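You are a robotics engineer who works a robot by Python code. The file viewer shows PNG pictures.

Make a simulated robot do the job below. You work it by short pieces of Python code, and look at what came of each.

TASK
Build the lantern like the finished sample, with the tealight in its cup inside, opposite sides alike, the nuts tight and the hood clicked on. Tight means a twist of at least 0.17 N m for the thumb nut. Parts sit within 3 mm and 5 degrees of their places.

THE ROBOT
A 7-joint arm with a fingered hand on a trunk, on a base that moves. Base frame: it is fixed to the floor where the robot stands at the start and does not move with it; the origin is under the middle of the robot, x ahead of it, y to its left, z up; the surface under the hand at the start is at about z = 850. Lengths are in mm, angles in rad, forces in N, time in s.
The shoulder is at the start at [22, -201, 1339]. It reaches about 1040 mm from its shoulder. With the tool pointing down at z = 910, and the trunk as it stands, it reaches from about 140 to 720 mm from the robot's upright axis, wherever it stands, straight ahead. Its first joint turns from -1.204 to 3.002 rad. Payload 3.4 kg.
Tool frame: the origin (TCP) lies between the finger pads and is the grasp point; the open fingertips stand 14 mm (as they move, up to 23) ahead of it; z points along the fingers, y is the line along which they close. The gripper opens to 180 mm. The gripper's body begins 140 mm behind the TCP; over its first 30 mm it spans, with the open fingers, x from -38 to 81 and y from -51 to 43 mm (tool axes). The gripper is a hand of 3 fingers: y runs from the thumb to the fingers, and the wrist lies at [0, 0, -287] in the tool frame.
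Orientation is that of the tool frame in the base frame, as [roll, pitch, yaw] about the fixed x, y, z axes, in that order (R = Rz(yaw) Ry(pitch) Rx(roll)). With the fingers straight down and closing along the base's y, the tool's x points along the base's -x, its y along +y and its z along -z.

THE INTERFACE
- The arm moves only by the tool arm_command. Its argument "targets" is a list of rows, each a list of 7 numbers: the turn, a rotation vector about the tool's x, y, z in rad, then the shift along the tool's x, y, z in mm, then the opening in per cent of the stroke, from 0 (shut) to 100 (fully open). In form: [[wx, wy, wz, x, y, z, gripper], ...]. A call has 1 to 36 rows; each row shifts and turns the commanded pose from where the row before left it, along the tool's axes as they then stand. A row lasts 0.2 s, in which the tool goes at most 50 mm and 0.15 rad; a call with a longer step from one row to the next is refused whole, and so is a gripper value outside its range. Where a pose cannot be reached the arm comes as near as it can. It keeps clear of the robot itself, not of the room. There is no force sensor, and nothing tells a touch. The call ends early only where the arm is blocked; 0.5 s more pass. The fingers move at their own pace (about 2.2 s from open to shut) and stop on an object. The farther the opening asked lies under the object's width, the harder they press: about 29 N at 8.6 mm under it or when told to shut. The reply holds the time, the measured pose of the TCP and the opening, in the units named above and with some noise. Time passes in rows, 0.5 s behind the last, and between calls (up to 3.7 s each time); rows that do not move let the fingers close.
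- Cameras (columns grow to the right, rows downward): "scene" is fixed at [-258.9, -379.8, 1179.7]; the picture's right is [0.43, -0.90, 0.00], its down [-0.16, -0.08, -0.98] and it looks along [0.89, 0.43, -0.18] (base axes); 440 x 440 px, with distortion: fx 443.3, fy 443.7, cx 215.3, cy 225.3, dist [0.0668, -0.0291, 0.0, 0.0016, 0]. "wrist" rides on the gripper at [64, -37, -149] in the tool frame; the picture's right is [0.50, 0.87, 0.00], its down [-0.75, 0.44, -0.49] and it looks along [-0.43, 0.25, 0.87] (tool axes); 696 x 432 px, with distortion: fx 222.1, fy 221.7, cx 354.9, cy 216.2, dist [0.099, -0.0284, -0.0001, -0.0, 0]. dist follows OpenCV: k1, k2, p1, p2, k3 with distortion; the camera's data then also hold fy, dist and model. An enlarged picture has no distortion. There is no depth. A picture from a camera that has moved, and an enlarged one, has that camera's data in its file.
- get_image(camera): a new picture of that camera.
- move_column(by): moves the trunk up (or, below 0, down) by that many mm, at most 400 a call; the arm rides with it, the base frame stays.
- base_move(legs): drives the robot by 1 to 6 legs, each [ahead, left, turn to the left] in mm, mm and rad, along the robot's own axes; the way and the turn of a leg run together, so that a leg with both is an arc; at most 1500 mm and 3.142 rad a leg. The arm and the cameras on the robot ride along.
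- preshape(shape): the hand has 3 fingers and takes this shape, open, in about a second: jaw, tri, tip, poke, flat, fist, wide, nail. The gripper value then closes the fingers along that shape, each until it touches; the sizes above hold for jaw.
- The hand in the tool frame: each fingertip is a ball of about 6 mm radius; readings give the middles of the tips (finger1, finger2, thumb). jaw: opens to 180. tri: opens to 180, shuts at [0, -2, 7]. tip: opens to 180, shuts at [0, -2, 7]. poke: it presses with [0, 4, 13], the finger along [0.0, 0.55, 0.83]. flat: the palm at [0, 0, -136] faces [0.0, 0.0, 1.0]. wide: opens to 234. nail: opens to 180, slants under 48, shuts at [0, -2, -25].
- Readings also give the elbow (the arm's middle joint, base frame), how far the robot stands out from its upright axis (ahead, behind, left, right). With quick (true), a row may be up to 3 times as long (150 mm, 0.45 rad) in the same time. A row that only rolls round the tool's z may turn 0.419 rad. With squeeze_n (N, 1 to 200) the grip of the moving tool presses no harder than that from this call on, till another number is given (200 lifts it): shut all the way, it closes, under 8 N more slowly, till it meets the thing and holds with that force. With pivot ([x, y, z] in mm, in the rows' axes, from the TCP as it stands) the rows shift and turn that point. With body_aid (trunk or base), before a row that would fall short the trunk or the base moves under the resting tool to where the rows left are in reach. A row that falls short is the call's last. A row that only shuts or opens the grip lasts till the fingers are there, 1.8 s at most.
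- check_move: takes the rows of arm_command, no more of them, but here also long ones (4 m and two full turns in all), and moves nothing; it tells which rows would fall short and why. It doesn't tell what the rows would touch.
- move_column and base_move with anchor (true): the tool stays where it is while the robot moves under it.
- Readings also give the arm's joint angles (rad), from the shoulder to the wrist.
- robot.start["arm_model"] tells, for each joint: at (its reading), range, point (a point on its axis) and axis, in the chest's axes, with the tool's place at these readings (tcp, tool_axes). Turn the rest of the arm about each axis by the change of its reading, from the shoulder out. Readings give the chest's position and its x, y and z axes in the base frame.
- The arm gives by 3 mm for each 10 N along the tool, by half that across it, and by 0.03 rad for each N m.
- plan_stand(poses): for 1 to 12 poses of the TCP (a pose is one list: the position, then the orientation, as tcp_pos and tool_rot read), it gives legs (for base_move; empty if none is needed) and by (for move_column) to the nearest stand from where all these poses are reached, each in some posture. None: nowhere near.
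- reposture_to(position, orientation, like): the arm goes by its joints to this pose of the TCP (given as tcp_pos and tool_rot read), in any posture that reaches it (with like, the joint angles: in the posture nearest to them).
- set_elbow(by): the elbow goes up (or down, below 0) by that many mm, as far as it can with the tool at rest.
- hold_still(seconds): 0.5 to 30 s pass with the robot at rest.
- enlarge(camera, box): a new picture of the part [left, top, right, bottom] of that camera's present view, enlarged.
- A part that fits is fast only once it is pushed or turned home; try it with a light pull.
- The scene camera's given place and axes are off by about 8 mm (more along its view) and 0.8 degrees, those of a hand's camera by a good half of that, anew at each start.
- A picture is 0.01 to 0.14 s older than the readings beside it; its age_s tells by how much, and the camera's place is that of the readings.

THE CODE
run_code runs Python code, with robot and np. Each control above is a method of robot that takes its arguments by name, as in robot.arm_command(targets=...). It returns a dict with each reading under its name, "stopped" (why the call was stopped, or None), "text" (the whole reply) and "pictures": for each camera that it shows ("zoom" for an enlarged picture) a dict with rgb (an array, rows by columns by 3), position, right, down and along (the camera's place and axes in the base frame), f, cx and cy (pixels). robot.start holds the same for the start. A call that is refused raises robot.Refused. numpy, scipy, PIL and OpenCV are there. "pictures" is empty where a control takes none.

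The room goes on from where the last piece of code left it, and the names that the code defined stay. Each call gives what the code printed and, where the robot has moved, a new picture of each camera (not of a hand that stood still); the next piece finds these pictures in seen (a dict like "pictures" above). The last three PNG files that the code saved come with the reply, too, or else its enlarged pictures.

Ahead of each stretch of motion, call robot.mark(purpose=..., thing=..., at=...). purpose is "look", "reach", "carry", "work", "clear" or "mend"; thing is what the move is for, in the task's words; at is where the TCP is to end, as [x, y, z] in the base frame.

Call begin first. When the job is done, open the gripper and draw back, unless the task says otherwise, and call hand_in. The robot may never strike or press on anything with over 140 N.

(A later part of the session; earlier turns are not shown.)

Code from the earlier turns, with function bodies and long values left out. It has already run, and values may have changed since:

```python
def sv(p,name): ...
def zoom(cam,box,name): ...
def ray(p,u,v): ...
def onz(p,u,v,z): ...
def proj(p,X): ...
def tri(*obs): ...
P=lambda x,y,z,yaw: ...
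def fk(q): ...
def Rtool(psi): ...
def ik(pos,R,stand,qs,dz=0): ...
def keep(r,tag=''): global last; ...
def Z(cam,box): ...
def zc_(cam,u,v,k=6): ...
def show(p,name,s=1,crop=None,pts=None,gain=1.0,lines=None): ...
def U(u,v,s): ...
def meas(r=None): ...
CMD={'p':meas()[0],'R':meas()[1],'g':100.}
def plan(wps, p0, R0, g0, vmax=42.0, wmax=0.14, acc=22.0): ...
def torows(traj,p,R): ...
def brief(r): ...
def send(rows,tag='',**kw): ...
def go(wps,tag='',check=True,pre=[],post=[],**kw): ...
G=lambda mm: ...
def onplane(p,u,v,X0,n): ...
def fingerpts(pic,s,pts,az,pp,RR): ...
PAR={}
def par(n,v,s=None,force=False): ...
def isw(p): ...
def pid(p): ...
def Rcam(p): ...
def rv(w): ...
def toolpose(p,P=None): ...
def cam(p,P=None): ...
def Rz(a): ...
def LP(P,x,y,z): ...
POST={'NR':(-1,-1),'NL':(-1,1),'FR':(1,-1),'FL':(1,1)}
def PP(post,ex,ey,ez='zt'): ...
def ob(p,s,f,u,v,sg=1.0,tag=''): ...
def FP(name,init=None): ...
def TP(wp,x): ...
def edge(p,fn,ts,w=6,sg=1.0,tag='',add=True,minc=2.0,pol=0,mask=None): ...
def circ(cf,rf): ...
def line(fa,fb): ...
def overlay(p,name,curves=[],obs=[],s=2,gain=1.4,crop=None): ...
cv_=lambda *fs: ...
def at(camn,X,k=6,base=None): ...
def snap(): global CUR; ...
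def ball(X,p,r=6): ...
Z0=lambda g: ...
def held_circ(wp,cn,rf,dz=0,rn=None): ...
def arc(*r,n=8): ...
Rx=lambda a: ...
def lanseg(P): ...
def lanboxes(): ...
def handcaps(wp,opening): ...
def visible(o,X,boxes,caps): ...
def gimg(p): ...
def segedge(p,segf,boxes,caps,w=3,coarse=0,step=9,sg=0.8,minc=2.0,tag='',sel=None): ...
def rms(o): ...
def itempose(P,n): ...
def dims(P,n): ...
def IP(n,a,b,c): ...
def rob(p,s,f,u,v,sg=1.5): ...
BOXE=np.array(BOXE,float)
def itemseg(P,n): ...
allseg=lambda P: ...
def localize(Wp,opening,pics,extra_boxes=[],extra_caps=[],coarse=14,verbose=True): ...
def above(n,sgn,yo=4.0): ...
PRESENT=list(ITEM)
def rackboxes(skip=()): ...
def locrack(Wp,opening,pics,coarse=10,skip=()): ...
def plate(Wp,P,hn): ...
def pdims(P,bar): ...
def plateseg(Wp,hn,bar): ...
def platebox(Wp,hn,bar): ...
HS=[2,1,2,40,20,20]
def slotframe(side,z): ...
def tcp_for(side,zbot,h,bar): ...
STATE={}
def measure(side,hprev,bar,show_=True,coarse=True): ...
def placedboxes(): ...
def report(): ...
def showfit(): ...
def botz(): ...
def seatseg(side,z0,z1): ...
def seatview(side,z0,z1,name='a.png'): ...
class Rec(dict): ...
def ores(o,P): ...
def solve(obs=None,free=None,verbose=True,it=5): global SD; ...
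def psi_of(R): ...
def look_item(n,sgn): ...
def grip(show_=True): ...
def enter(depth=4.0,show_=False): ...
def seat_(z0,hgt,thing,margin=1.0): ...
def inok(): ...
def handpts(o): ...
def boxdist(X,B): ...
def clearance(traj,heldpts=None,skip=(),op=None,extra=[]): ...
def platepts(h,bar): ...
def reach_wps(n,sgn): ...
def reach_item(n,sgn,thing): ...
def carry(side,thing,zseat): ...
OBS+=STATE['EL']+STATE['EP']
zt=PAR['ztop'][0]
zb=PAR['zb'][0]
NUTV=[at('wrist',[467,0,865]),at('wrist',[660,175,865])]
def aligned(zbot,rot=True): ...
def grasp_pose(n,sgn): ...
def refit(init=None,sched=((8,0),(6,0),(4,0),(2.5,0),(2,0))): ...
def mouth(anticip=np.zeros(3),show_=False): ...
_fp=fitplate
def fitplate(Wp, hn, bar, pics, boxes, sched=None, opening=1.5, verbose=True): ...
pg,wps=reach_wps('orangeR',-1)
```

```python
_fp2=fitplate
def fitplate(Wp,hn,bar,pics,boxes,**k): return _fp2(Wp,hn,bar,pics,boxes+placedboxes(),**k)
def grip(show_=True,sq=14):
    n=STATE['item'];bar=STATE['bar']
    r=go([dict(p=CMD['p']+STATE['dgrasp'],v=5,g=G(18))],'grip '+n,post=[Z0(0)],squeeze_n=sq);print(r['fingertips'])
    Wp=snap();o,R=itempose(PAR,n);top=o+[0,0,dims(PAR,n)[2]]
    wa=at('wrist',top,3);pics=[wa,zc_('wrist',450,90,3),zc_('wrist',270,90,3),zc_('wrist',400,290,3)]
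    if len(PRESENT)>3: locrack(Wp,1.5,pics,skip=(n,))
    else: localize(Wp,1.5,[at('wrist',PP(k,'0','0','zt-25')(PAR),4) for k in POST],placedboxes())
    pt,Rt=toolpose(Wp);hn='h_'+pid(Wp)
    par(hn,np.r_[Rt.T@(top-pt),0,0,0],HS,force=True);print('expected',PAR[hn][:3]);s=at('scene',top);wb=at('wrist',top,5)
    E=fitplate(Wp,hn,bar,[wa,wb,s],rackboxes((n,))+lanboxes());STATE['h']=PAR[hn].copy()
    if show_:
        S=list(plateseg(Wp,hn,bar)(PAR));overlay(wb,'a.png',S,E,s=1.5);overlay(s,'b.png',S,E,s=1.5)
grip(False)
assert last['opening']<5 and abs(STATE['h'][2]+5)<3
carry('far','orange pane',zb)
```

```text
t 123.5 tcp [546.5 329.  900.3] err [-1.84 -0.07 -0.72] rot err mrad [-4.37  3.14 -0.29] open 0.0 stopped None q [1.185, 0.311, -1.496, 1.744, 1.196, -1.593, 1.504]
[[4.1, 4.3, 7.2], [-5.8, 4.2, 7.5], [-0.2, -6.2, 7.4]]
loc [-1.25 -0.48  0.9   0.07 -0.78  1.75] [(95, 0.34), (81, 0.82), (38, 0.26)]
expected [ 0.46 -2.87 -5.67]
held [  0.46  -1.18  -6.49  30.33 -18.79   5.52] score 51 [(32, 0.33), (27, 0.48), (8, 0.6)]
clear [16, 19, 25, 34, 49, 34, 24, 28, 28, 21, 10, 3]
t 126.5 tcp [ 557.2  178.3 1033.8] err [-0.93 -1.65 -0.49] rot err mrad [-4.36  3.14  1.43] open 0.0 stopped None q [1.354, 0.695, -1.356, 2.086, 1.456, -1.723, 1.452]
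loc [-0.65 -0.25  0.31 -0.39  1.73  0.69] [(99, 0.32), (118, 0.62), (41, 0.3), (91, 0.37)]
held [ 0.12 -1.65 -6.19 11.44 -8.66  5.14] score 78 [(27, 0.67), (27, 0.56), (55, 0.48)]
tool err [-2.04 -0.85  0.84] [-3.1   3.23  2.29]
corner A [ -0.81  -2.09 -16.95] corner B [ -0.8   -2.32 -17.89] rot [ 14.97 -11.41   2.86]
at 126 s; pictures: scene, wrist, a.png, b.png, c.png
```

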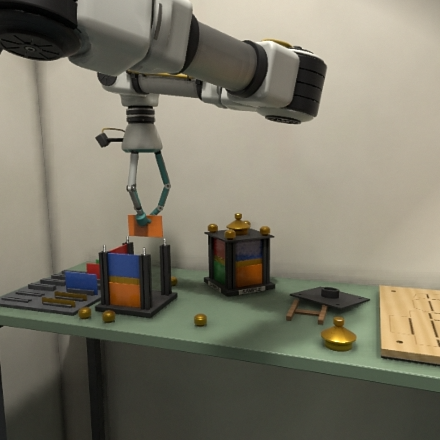

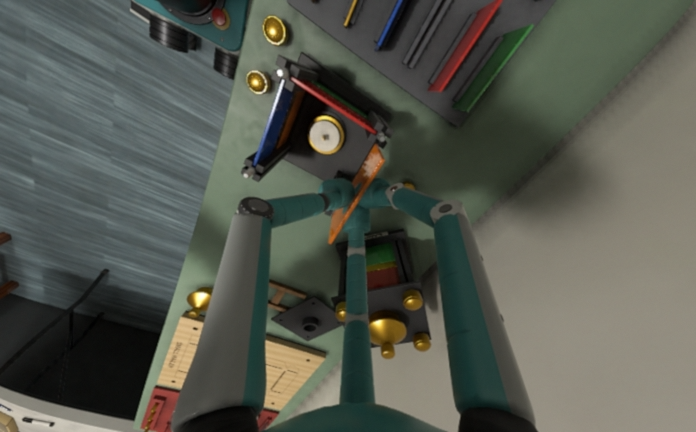

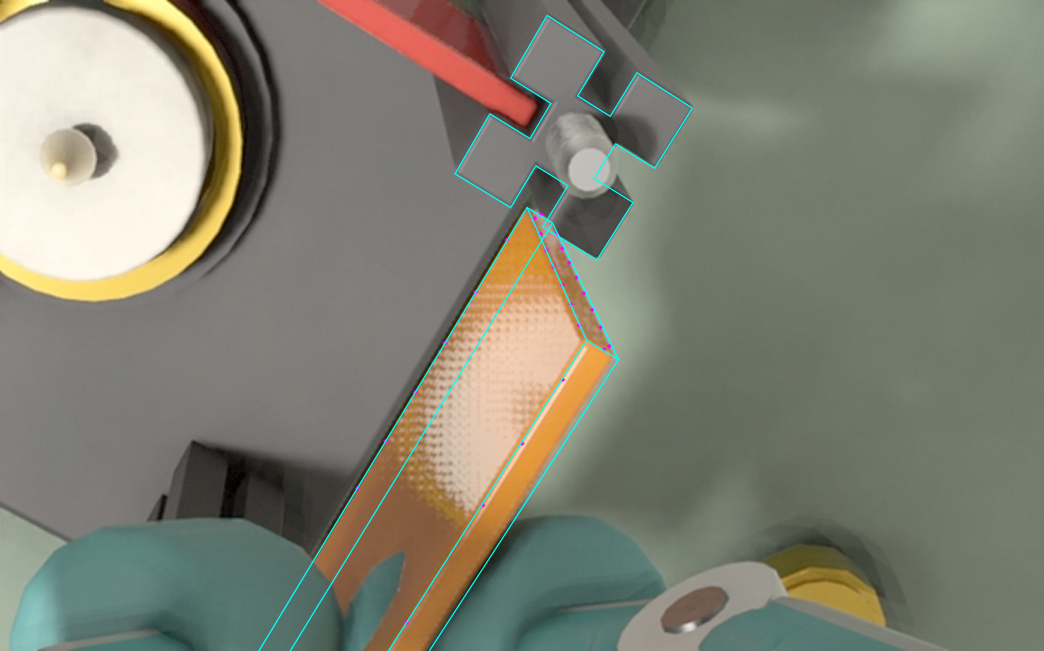

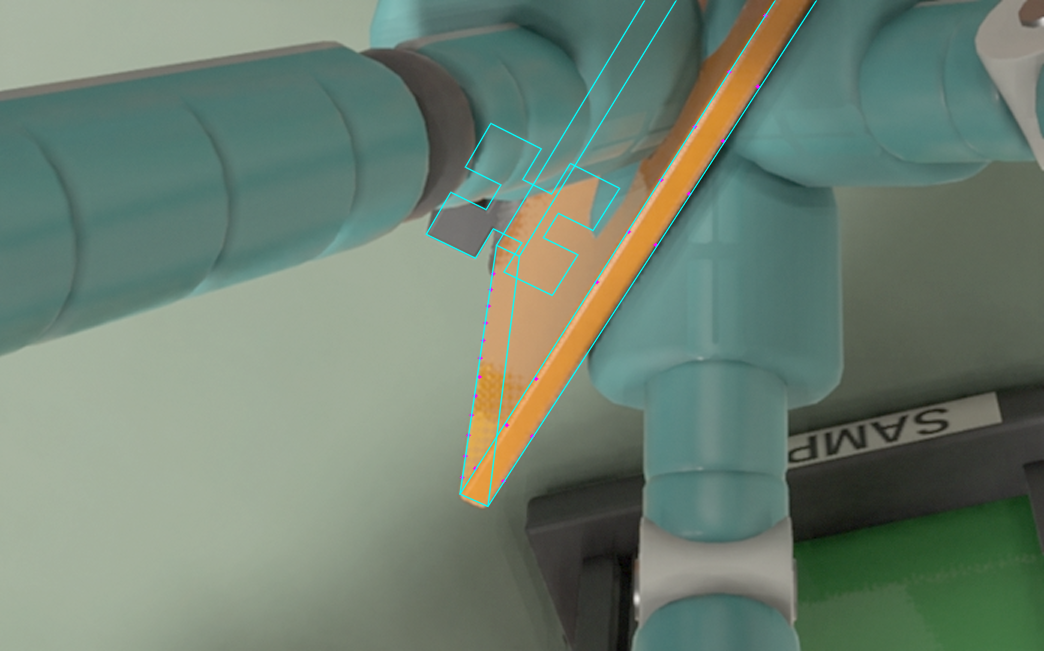

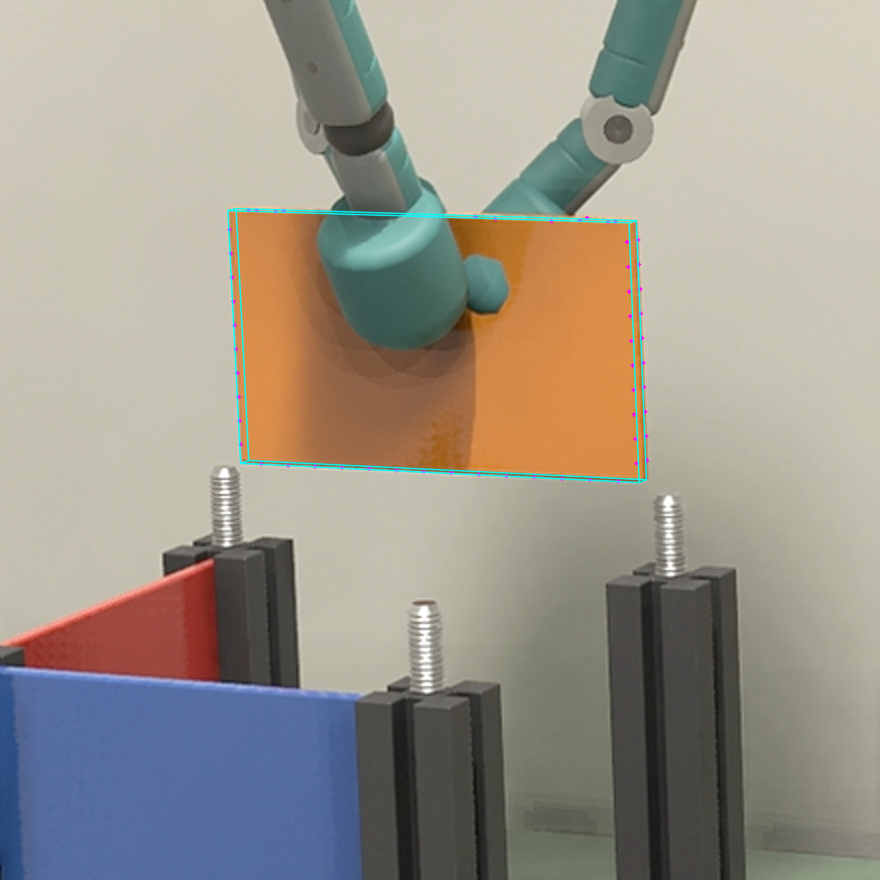

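```python
OBS+=STATE['EL']+STATE['EP']
solve(verbose=False);print({k:PAR[k] for k in ('pw','ph','pt','wrist','lan','ztop','zb','a')});report()
zt=PAR['ztop'][0];zb=PAR['zb'][0]
NUTV+=[at('wrist',[407,172,865]),at('wrist',[405,232,865])]
mouth()
```

```text
{'pw': array([82.33]), 'ph': array([47.47]), 'pt': array([2.9]), 'wrist': array([ -0.13,  -0.01, -10.99,  -3.91,   2.56,   3.91]), 'lan': array([510.32, 174.59, 106.75]), 'ztop': array([976.49]), 'zb': array([865.33]), 'a': array([46.])}
tool err [-1.85 -0.74  0.84] [-3.03  3.04  2.16]
corner A [ -0.8   -2.1  -16.96] corner B [ -0.8   -2.33 -17.9 ] rot [ 15.27 -11.45   2.91]
t 127.6 tcp [ 559.   180.4 1018.9] err [-0.83 -0.07 -0.48] rot err mrad [-1.5   0.53  1.46] open 0.0 stopped None q [1.326, 0.703, -1.368, 2.087, 1.412, -1.688, 1.442]
loc [-1.08  0.09 -0.74 -0.76 -0.39 -1.6 ] [(117, 0.34), (142, 0.52), (22, 0.42), (100, 0.37)]
held [-0.11 -2.45 -6.49  3.05 -8.8   5.46] score 78 [(27, 0.72), (29, 0.56), (53, 0.46)]
tool err [-0.95 -0.15  0.17] [0.79 2.89 0.41]
corner A [ 0.5   0.74 -2.22] corner B [ 0.5   0.56 -1.91] rot [-5.4   3.77  2.16]
at 128 s; pictures: scene, wrist, a.png, b.png
```

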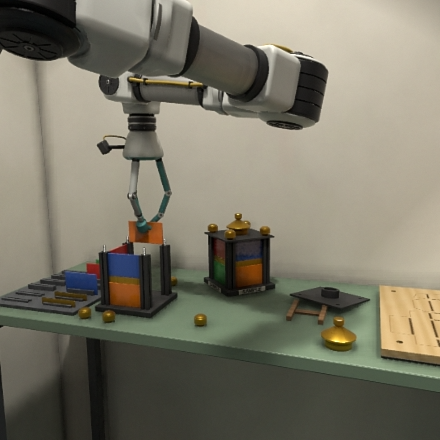

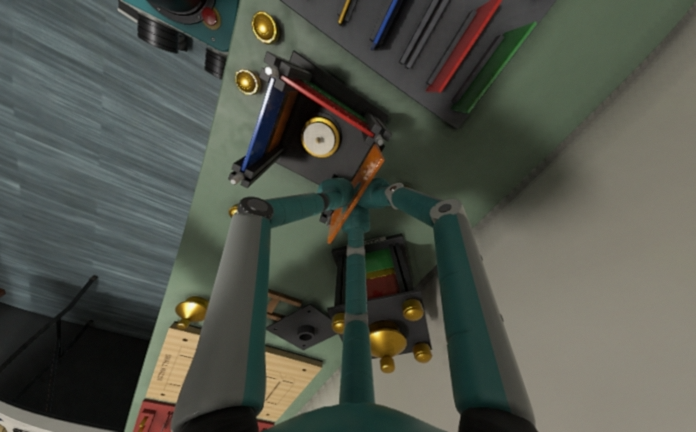

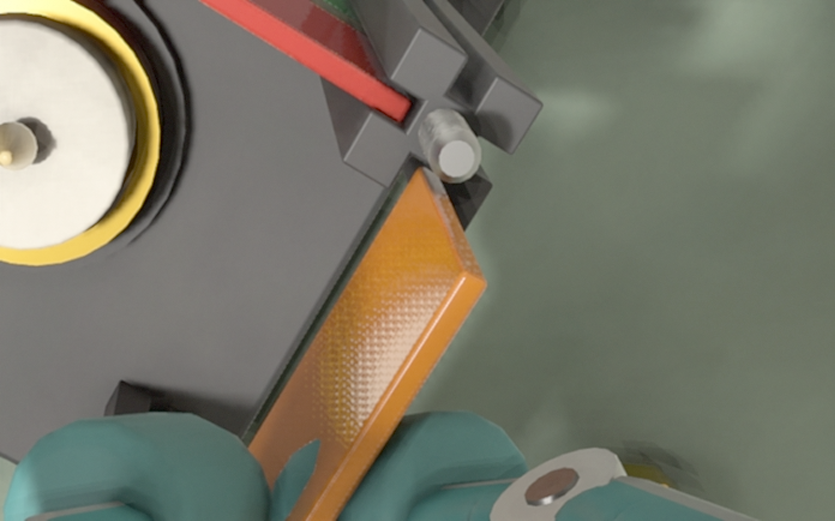

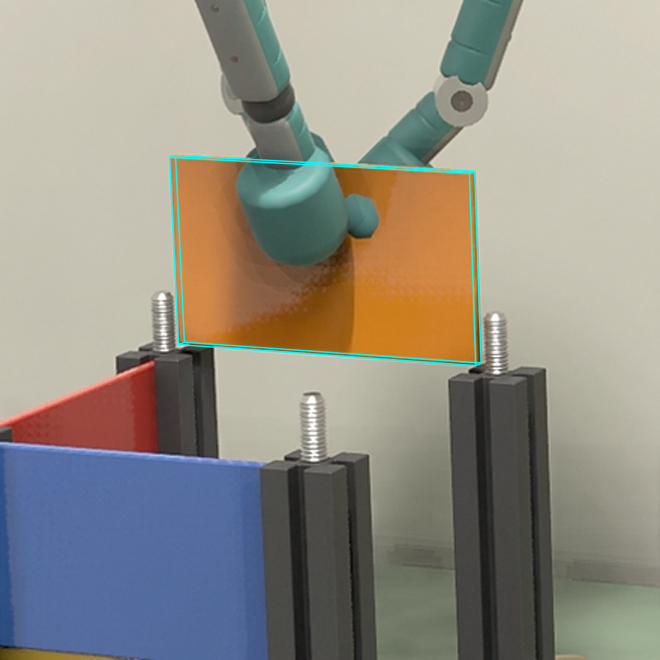

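```python
enter(4.5)
assert inok()
seat_(zb,48,'orange pane',0.8)
```

```text
t 129.0 tcp [ 557.8  179.3 1013.9] err [-1.44 -0.6   1.08] rot err mrad [-1.72  2.52  1.48] open 0.0 stopped None q [1.316, 0.705, -1.374, 2.089, 1.4, -1.682, 1.442]
loc [-1.35  0.81  0.24 -1.2   1.82  0.18] [(119, 0.39), (144, 0.55), (20, 0.36), (104, 0.35)]
held [-0.03 -2.68 -6.46 -5.55 -9.51  3.8 ] score 75 [(24, 0.6), (29, 0.35), (53, 0.6)]
tool err [-1.49  0.36  0.72] [0.5  2.69 0.07]
corner A [ 0.6  -0.26  3.86] corner B [ 0.6  -0.33  4.09] rot [-14.18   2.76   0.89]
shift in hand [ 0.09 -0.23  0.03 -8.6  -0.71 -1.66]
t 131.1 tcp [559.9 178.5 907.8] err [ 0.31 -0.84  1.37] rot err mrad [-1.5   0.53  0.46] open 0.6 stopped None q [1.171, 0.691, -1.484, 2.011, 1.204, -1.536, 1.4]
t 132.6 tcp [559.4 178.3 907.7] err [-0.19 -1.04  1.27] rot err mrad [-1.72  2.52  0.48] open 22.0 stopped None q [1.169, 0.691, -1.484, 2.012, 1.204, -1.536, 1.4]
at 133 s; pictures: scene, wrist, a.png, b.png
```

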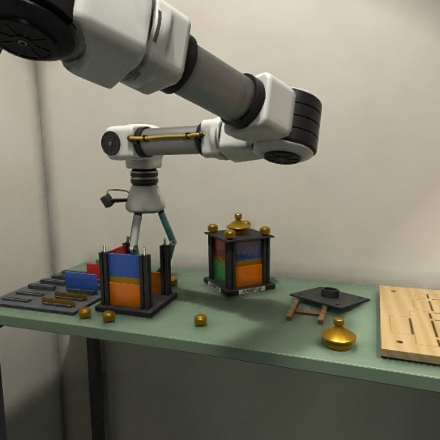

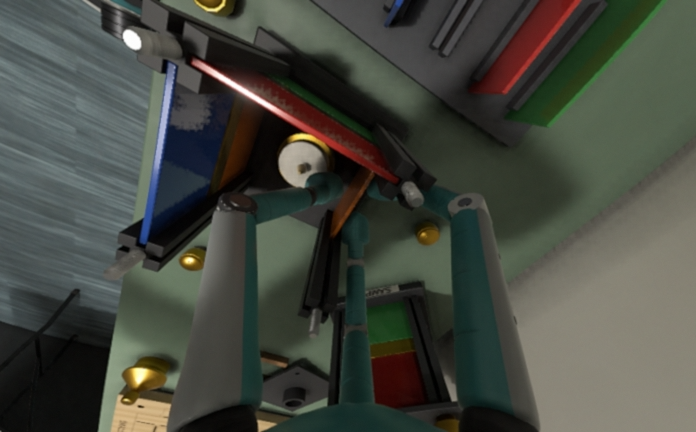

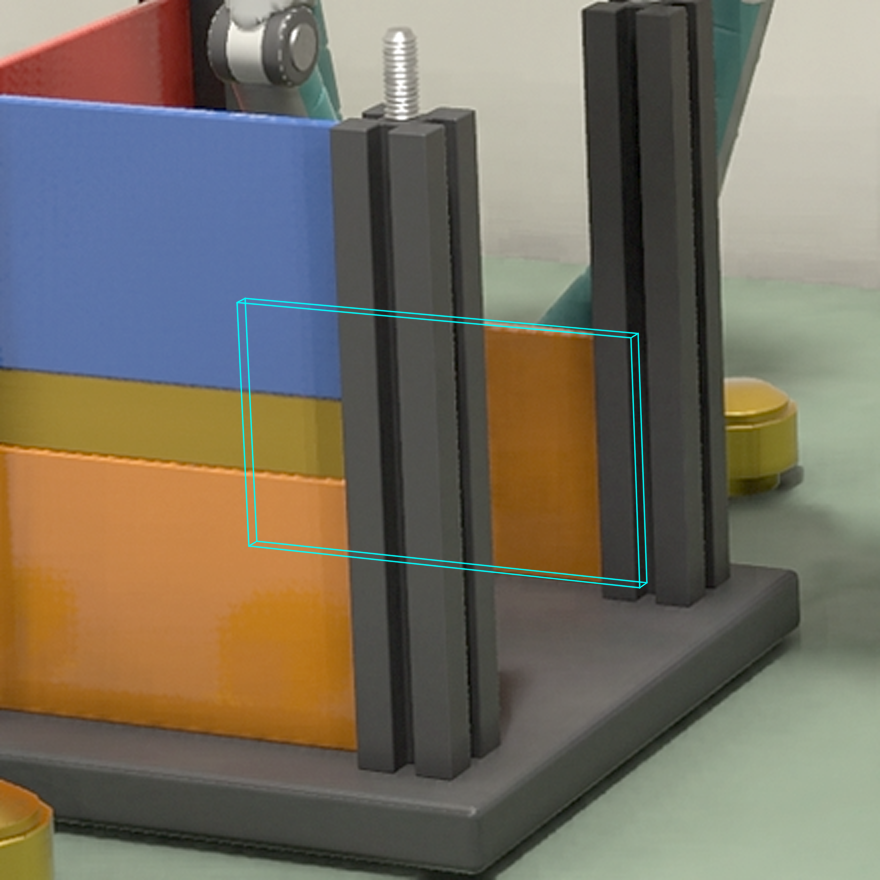

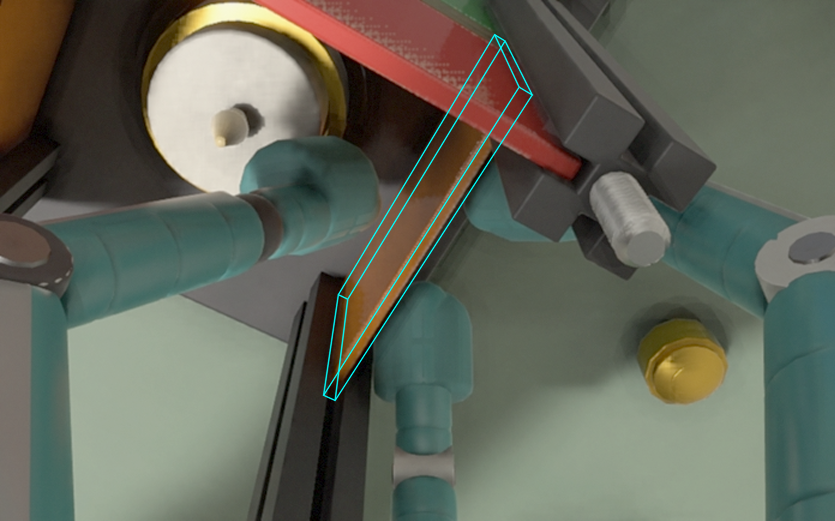

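```python
NUTV.append(at('wrist',[660,175,865]))
BIAS=np.array([1.4,0.8,-0.7])
reach_item('barR2',-1,'brass bar')
```

```text
clear [4, 4, 9, 13, 19, 24, 35, 45, 54, 47, 37, 27, 21, 17]
t 136.0 tcp [428.2 316.3 882.8] err [-1.52 -0.63  1.51] rot err mrad [-2.16  1.37  0.72] open 22.2 stopped None q [1.154, 0.363, -1.634, 2.072, 1.121, -1.581, 1.808]
loc [ 0.95 -0.69  0.38 -0.1  -0.19  0.47] [(52, 0.68), (7, 0.26), (8, 0.41), (38, 0.39)]
tool err [-1.25 -1.72  1.69] [ 1.94 -0.17  1.18] to go (tool) [ 0.92 -0.85  4.99]
at 136 s; pictures: scene, wrist, a.png, b.png
```

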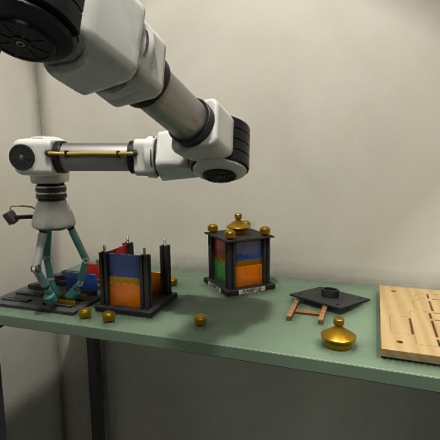

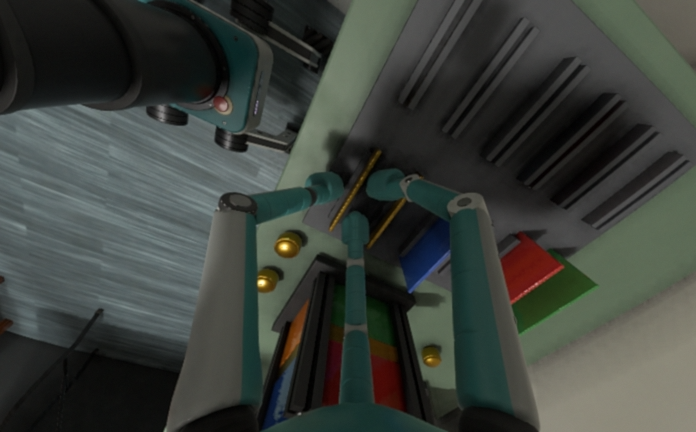

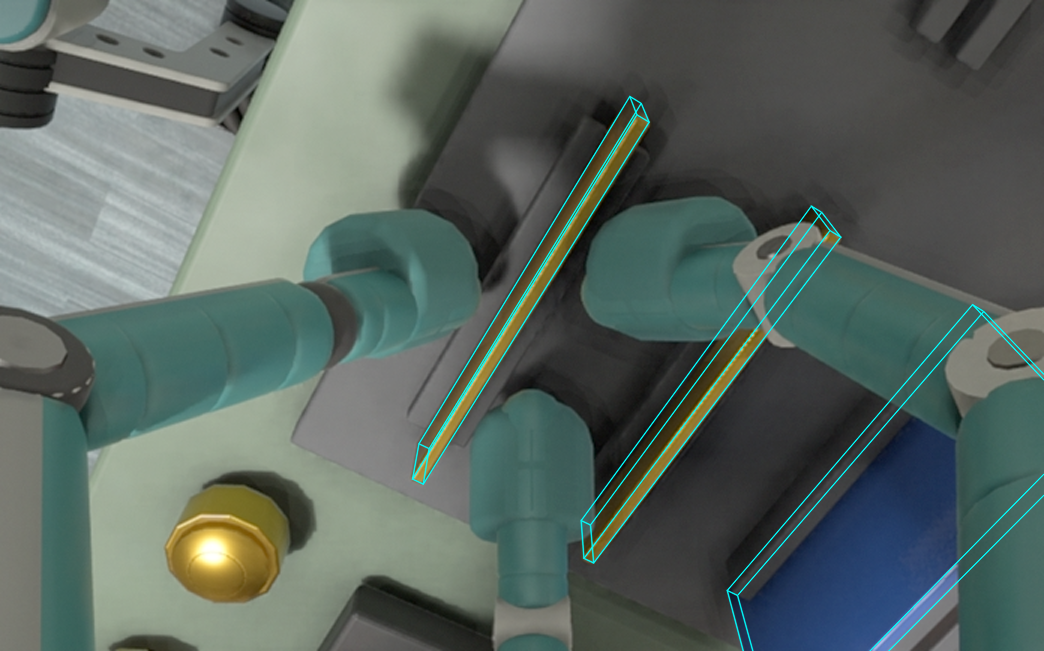

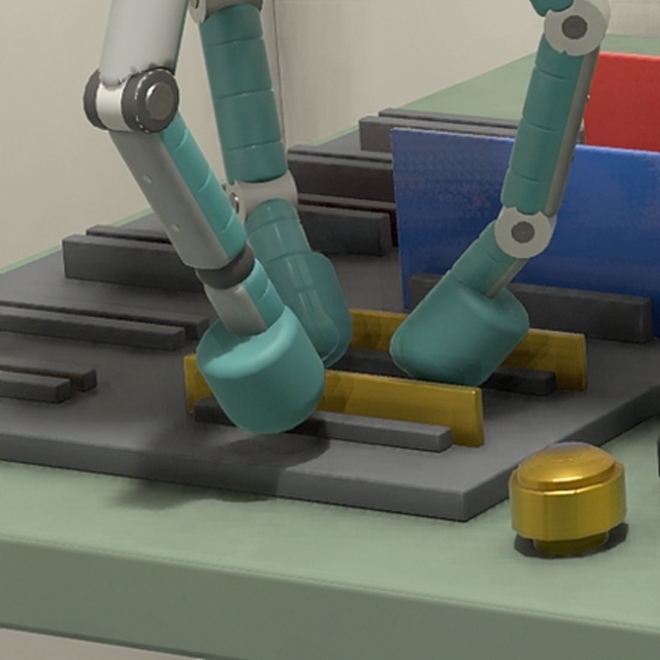

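```python
grip(sq=11)
assert last['opening']<5 and STATE['h'][2]<5.7
carry('far','brass bar',zb+48)
```

```text
t 138.1 tcp [426.8 316.7 875.8] err [-1.97 -1.07 -0.51] rot err mrad [-2.16  1.37  0.72] open 2.1 stopped None q [1.145, 0.36, -1.641, 2.063, 1.108, -1.574, 1.806]
[[4.0, 3.8, 7.1], [-3.9, 4.6, 6.6], [-0.3, -7.4, 6.6]]
loc [ 0.04 -0.12  0.02 -0.06  0.05 -0.21] [(23, 0.84), (35, 0.68)]
expected [-0.39 -2.49  3.63]
held [ -0.55  -1.91   3.26  11.23 -21.32   6.09] score 34 [(17, 0.2), (15, 0.74), (13, 0.39)]
clear [21, 24, 30, 42, 51, 37, 28, 36, 34, 28, 21, 10, 3]
t 141.2 tcp [ 557.3  180.6 1012.1] err [-1.6  -0.44  2.05] rot err mrad [-0.17  1.58  2.46] open 1.7 stopped None q [1.321, 0.695, -1.384, 2.079, 1.407, -1.688, 1.443]
loc [-0.14  0.19 -0.7  -0.86  0.68 -1.66] [(115, 0.42), (146, 0.53), (21, 0.24), (110, 0.41)]
held [-0.98 -2.21  3.76 10.98 -7.01 -6.26] score 34 [(11, 0.55), (11, 0.53), (25, 0.64)]
tool err [-1.71 -0.37  1.09] [0.51 0.68 2.7 ]
corner A [ -0.02  -1.49 -17.15] corner B [ -0.02  -0.75 -17.68] rot [11.59 -6.44 -8.97]
at 141 s; pictures: scene, wrist, a.png, b.png, c.png
```

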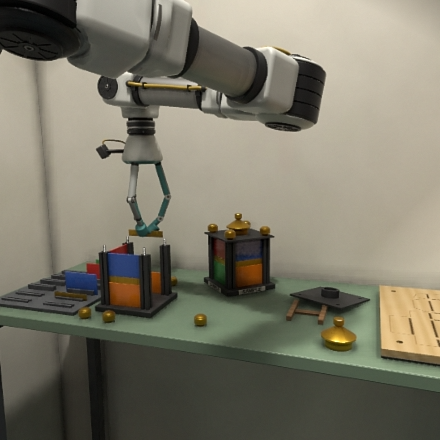

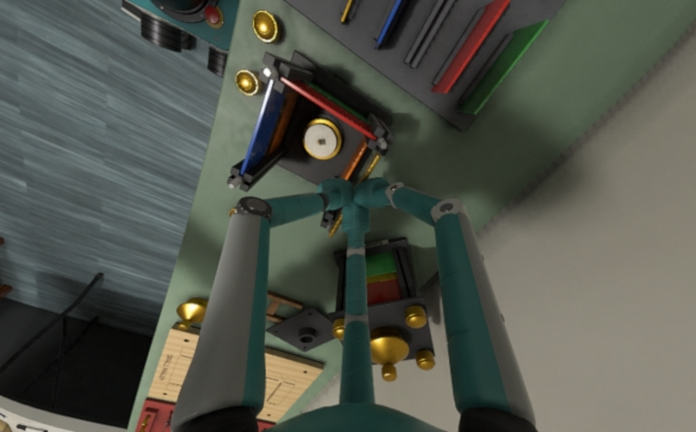

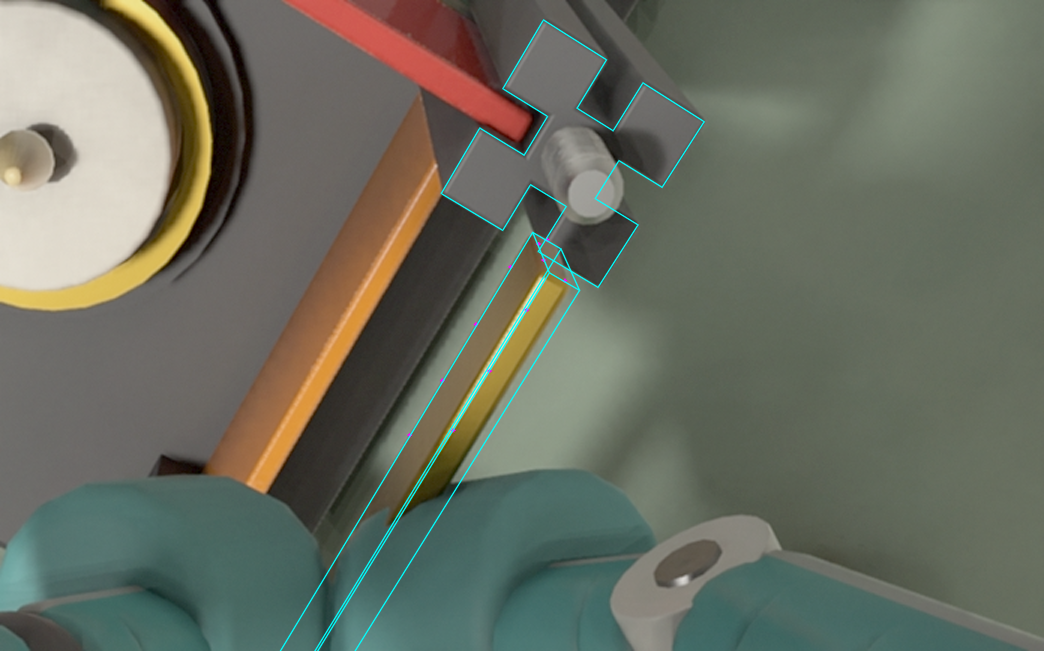

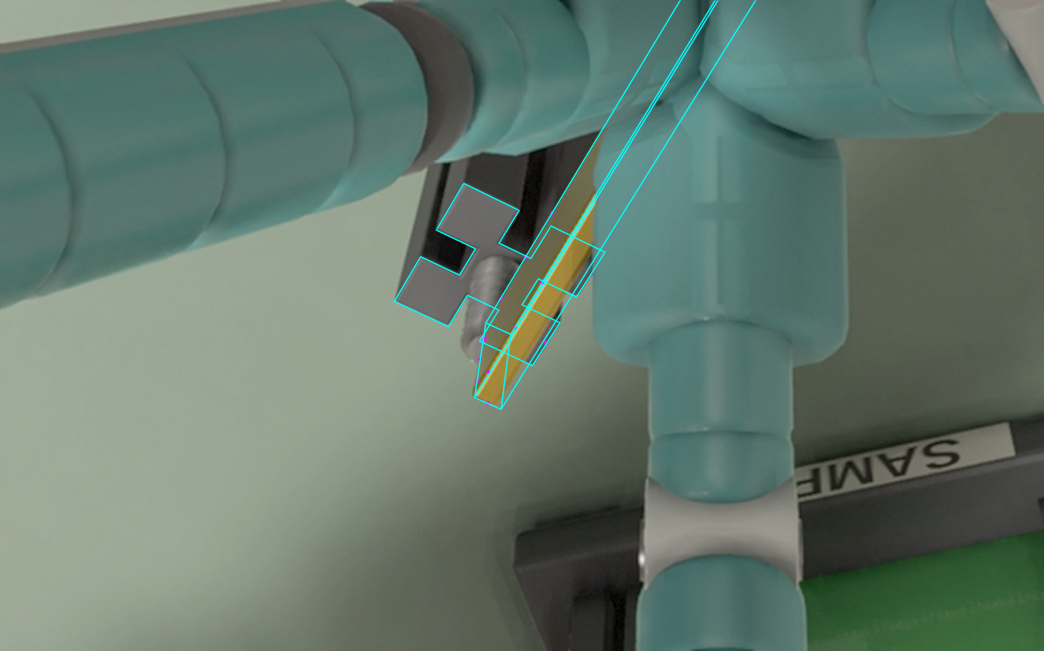

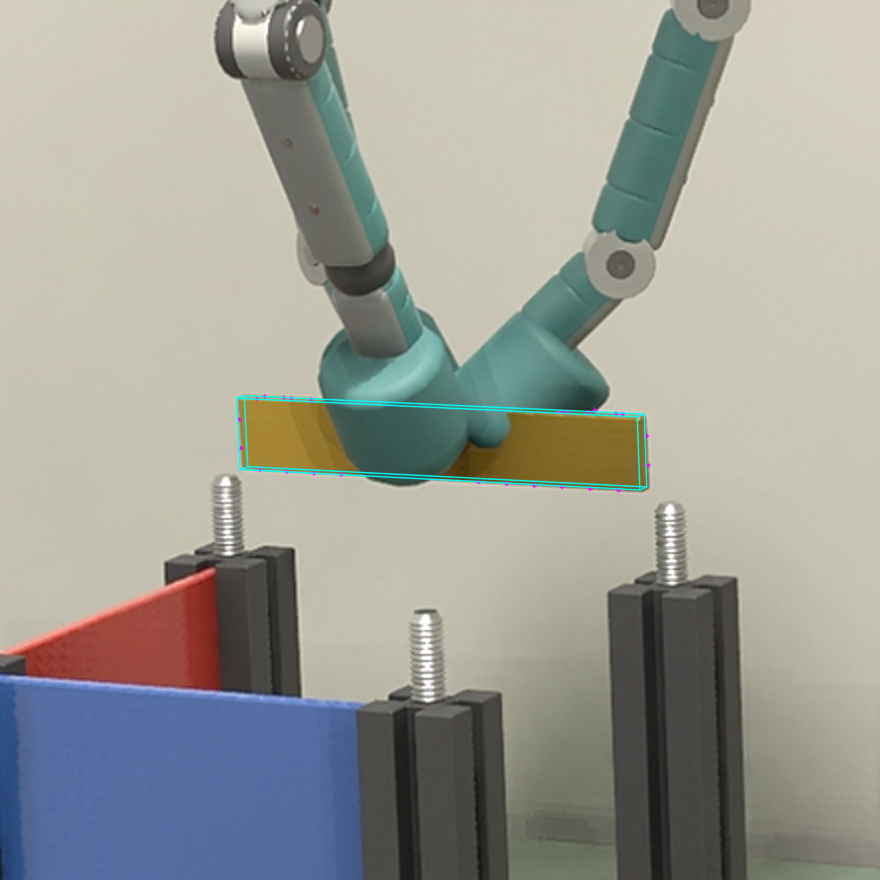

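```python
def fitplate(Wp,hn,bar,pics,boxes,sched=None,opening=1.5,verbose=True):
    h0=PAR[hn].copy();best=None;boxes=boxes+placedboxes();hh=pdims(PAR,bar)[2]
    tries=[(h0,s) for s in ([sched] if sched else [])+[((3,8),(4,0),(2.5,0),(2,0)),((8,0),(6,0),(4,0),(2.5,0),(2,0))]]
    for k in range(len(tries)+2):
        if k<len(tries): hi,sc=tries[k]
        else:
            dy=(-0.8,0.8)[k-len(tries)];hi=(hb:=base)+[0,dy,0,1000*dy/hh,0,0];sc=((4,0),(2.5,0),(2,0))
        PAR[hn]=hi.copy();E=_fp(Wp,hn,bar,pics,boxes,sc,opening,False)
        score=sum(np.exp(-0.5*(ores(e,PAR)*e[3]/(1.0 if isw(e[0]) else 0.8))**2).sum() for e in E)
        if best is None or score>best[0]: best=(score,PAR[hn].copy(),E)
        if k==len(tries)-1: base=best[1].copy()
    PAR[hn]=best[1]
    if verbose: print('held',PAR[hn],'score',round(best[0]),[rms(e) for e in best[2]])
    return best[2]
refit([-0.8,-2.9,3.5,-45,-7,-5],sched=((4,0),(2.5,0),(2,0)));showfit()
```

```text
held [ -1.01  -2.85   3.83 -38.83  -2.02 -11.49] score 39 [(13, 0.2), (10, 0.46), (23, 0.18)]
tool err [-1.71 -0.37  1.09] [0.51 0.68 2.7 ]
corner A [  0.02  -1.67 -17.29] corner B [  0.03  -0.5  -17.42] rot [-38.22  -1.39 -14.18]
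at 141 s; pictures: a.png, b.png, c.png
```

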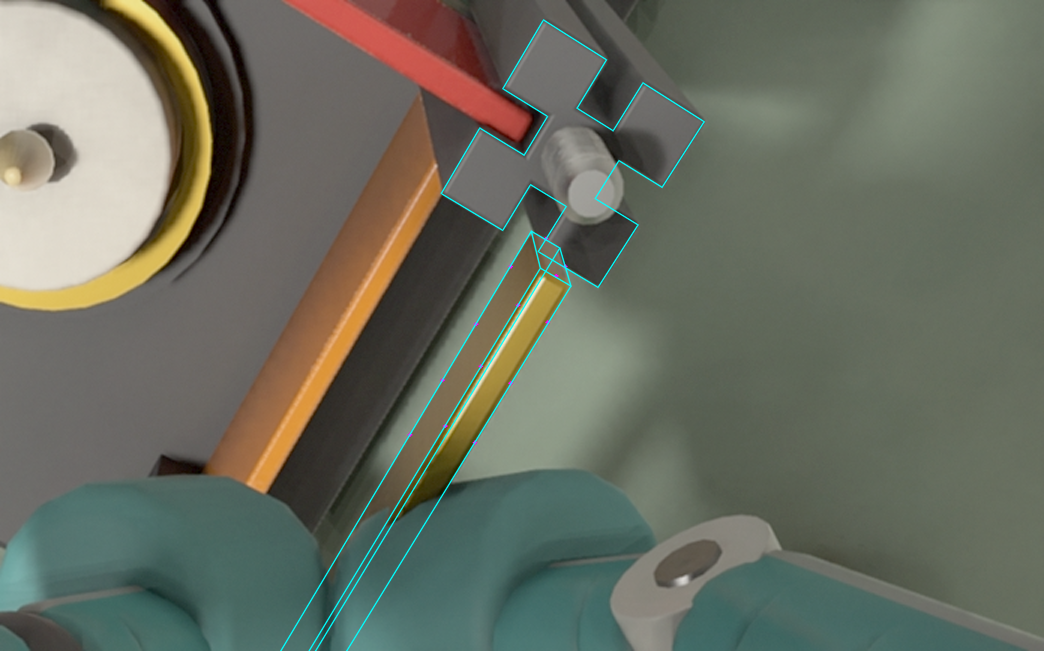

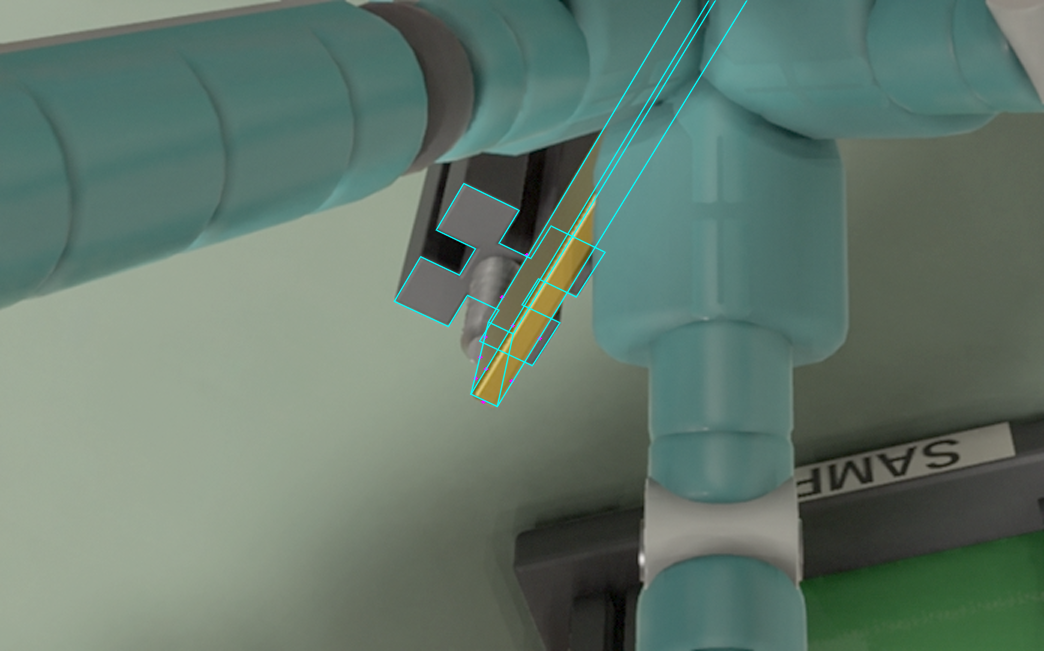

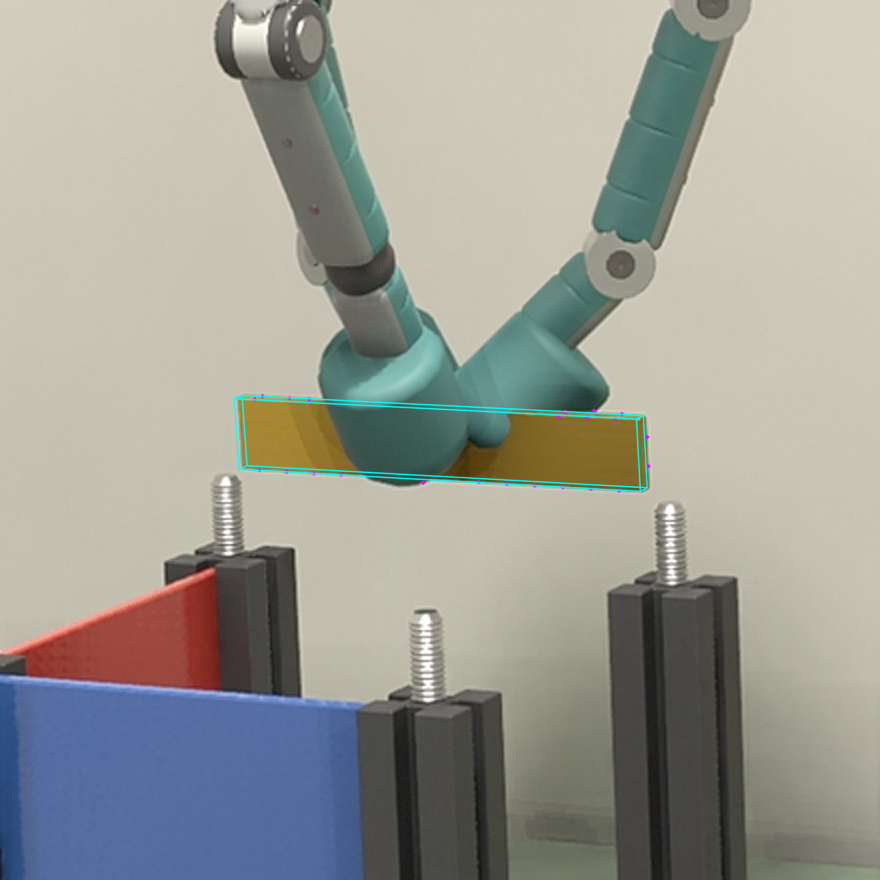

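```python
mouth(show_=True)
```

```text
t 142.3 tcp [557.7 181.5 996.7] err [-2.65  0.39  1.56] rot err mrad [3.52 2.71 1.65] open 1.4 stopped None q [1.299, 0.688, -1.389, 2.047, 1.4, -1.672, 1.436]
loc [-0.9   0.05  0.14 -0.07  1.26 -0.  ] [(106, 0.39), (149, 0.73), (32, 0.3), (108, 0.54)]
held [-1.5  -2.26  3.92 23.44 13.99 -5.98] score 40 [(12, 0.39), (11, 0.44), (26, 0.39)]
tool err [-1.78  0.11  1.18] [4.2  3.14 1.13]
corner A [ 0.27  0.   -3.31] corner B [ 0.29 -0.62 -1.67] rot [46.25 20.08  7.12]
at 142 s; pictures: scene, wrist, a.png, b.png, c.png
```

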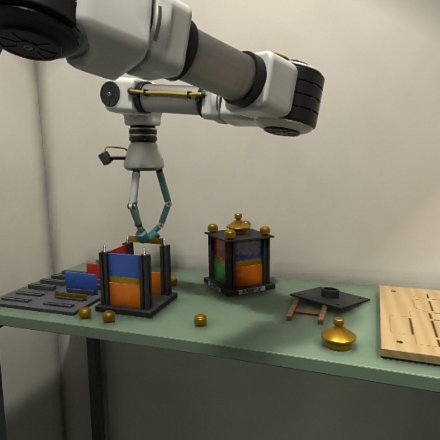

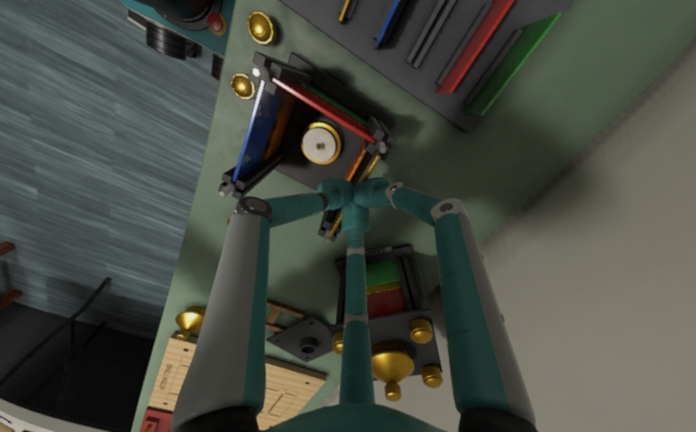

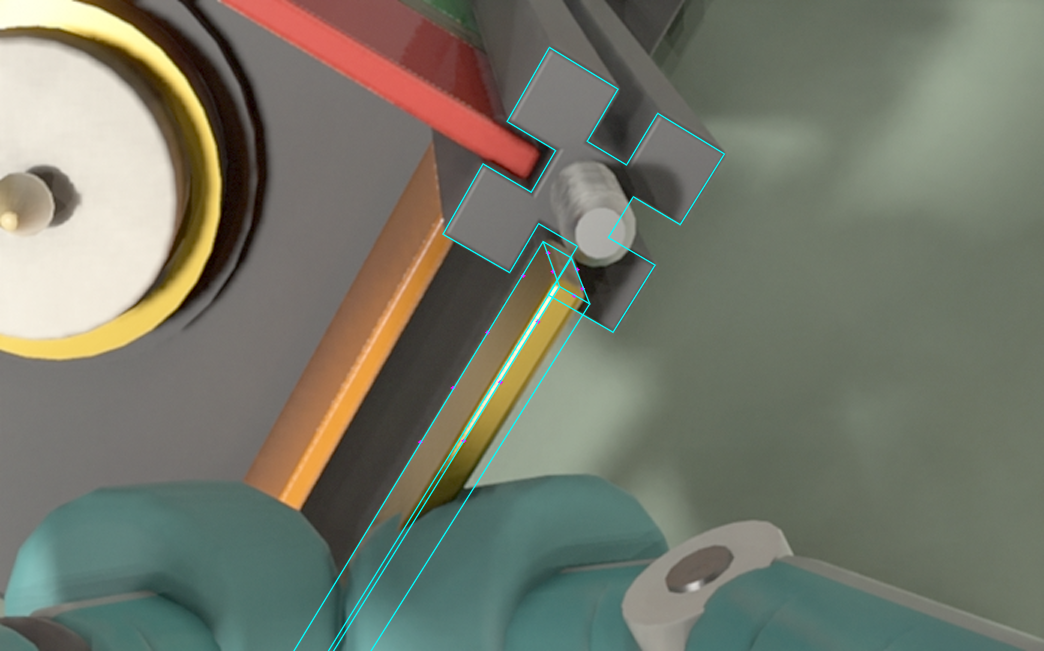

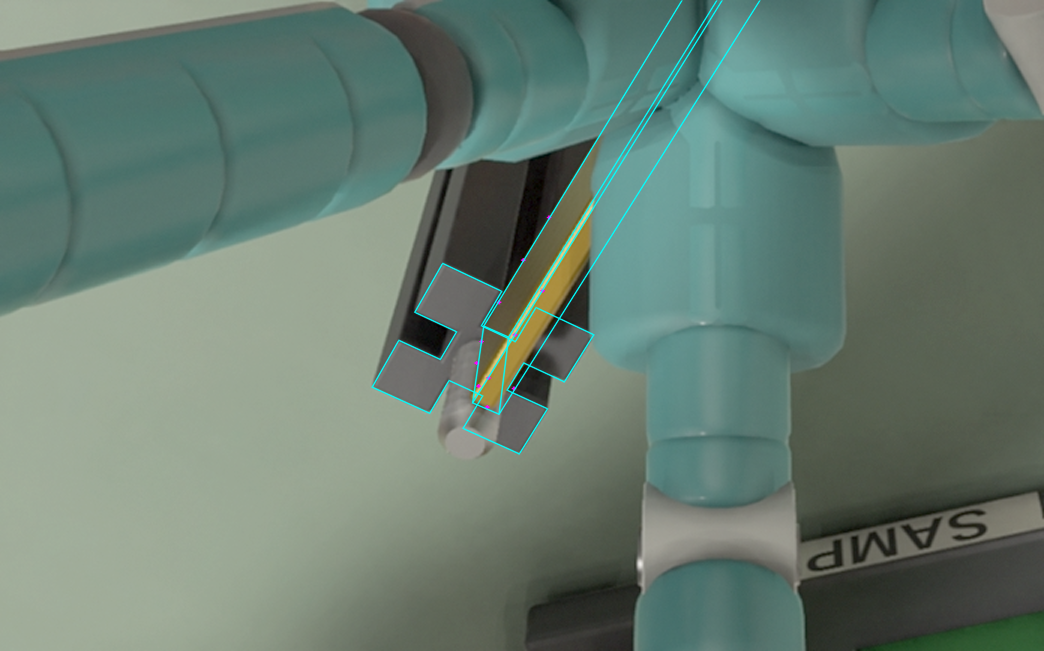

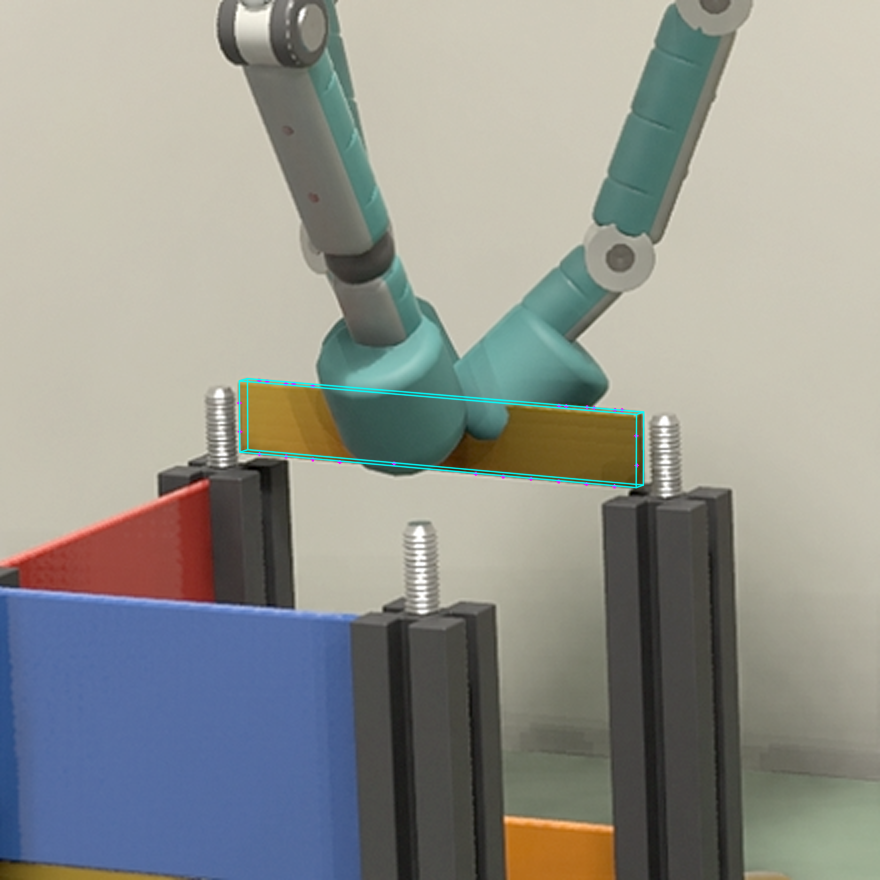

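```python
def _fp(Wp,hn,bar,pics,boxes,sched,opening=1.5,verbose=True):
    CP=handcaps(Wp,opening)
    def silh(p):
        o,R=plate(Wp,PAR,hn);w,t,h=pdims(PAR,bar);c=R.T@(cam(p)['position']-o);ok=[]
        for A,B in BOXE:
            fr=[]
            for ax in range(3):
                if A[ax]==B[ax]:
                    s=A[ax] if ax<2 else 2*A[ax]-1;fr.append(s*(c[ax]-A[ax]*[w/2,t/2,h][ax])>0)
            ok.append(fr[0]!=fr[1])
        return lambda i:ok[i]
    for w,c in sched:
        E=[e for e in [segedge(p,plateseg(Wp,hn,bar),boxes+[platebox(Wp,hn,bar)],CP,w if isw(p) else max(1.5,w*0.6),c if isw(p) else c//2,sg=1.2 if isw(p) else 0.8,step=9,sel=silh(p)) for p in pics] if e];solve(E,[hn],False)
    return E
refit([-1.2,-2.85,3.8,-35,10,-8],sched=((4,0),(2.5,0),(2,0)));showfit()
```

```text
held [ -1.17  -2.95   3.98 -27.92  11.45  -7.88] score 34 [(8, 0.32), (11, 0.17), (22, 0.3)]
tool err [-1.78  0.11  1.18] [4.2  3.14 1.13]
corner A [ 0.57 -0.09 -3.15] corner B [ 0.58 -0.53 -1.73] rot [-5.1  17.22  5.34]
at 142 s; pictures: a.png, b.png, c.png
```

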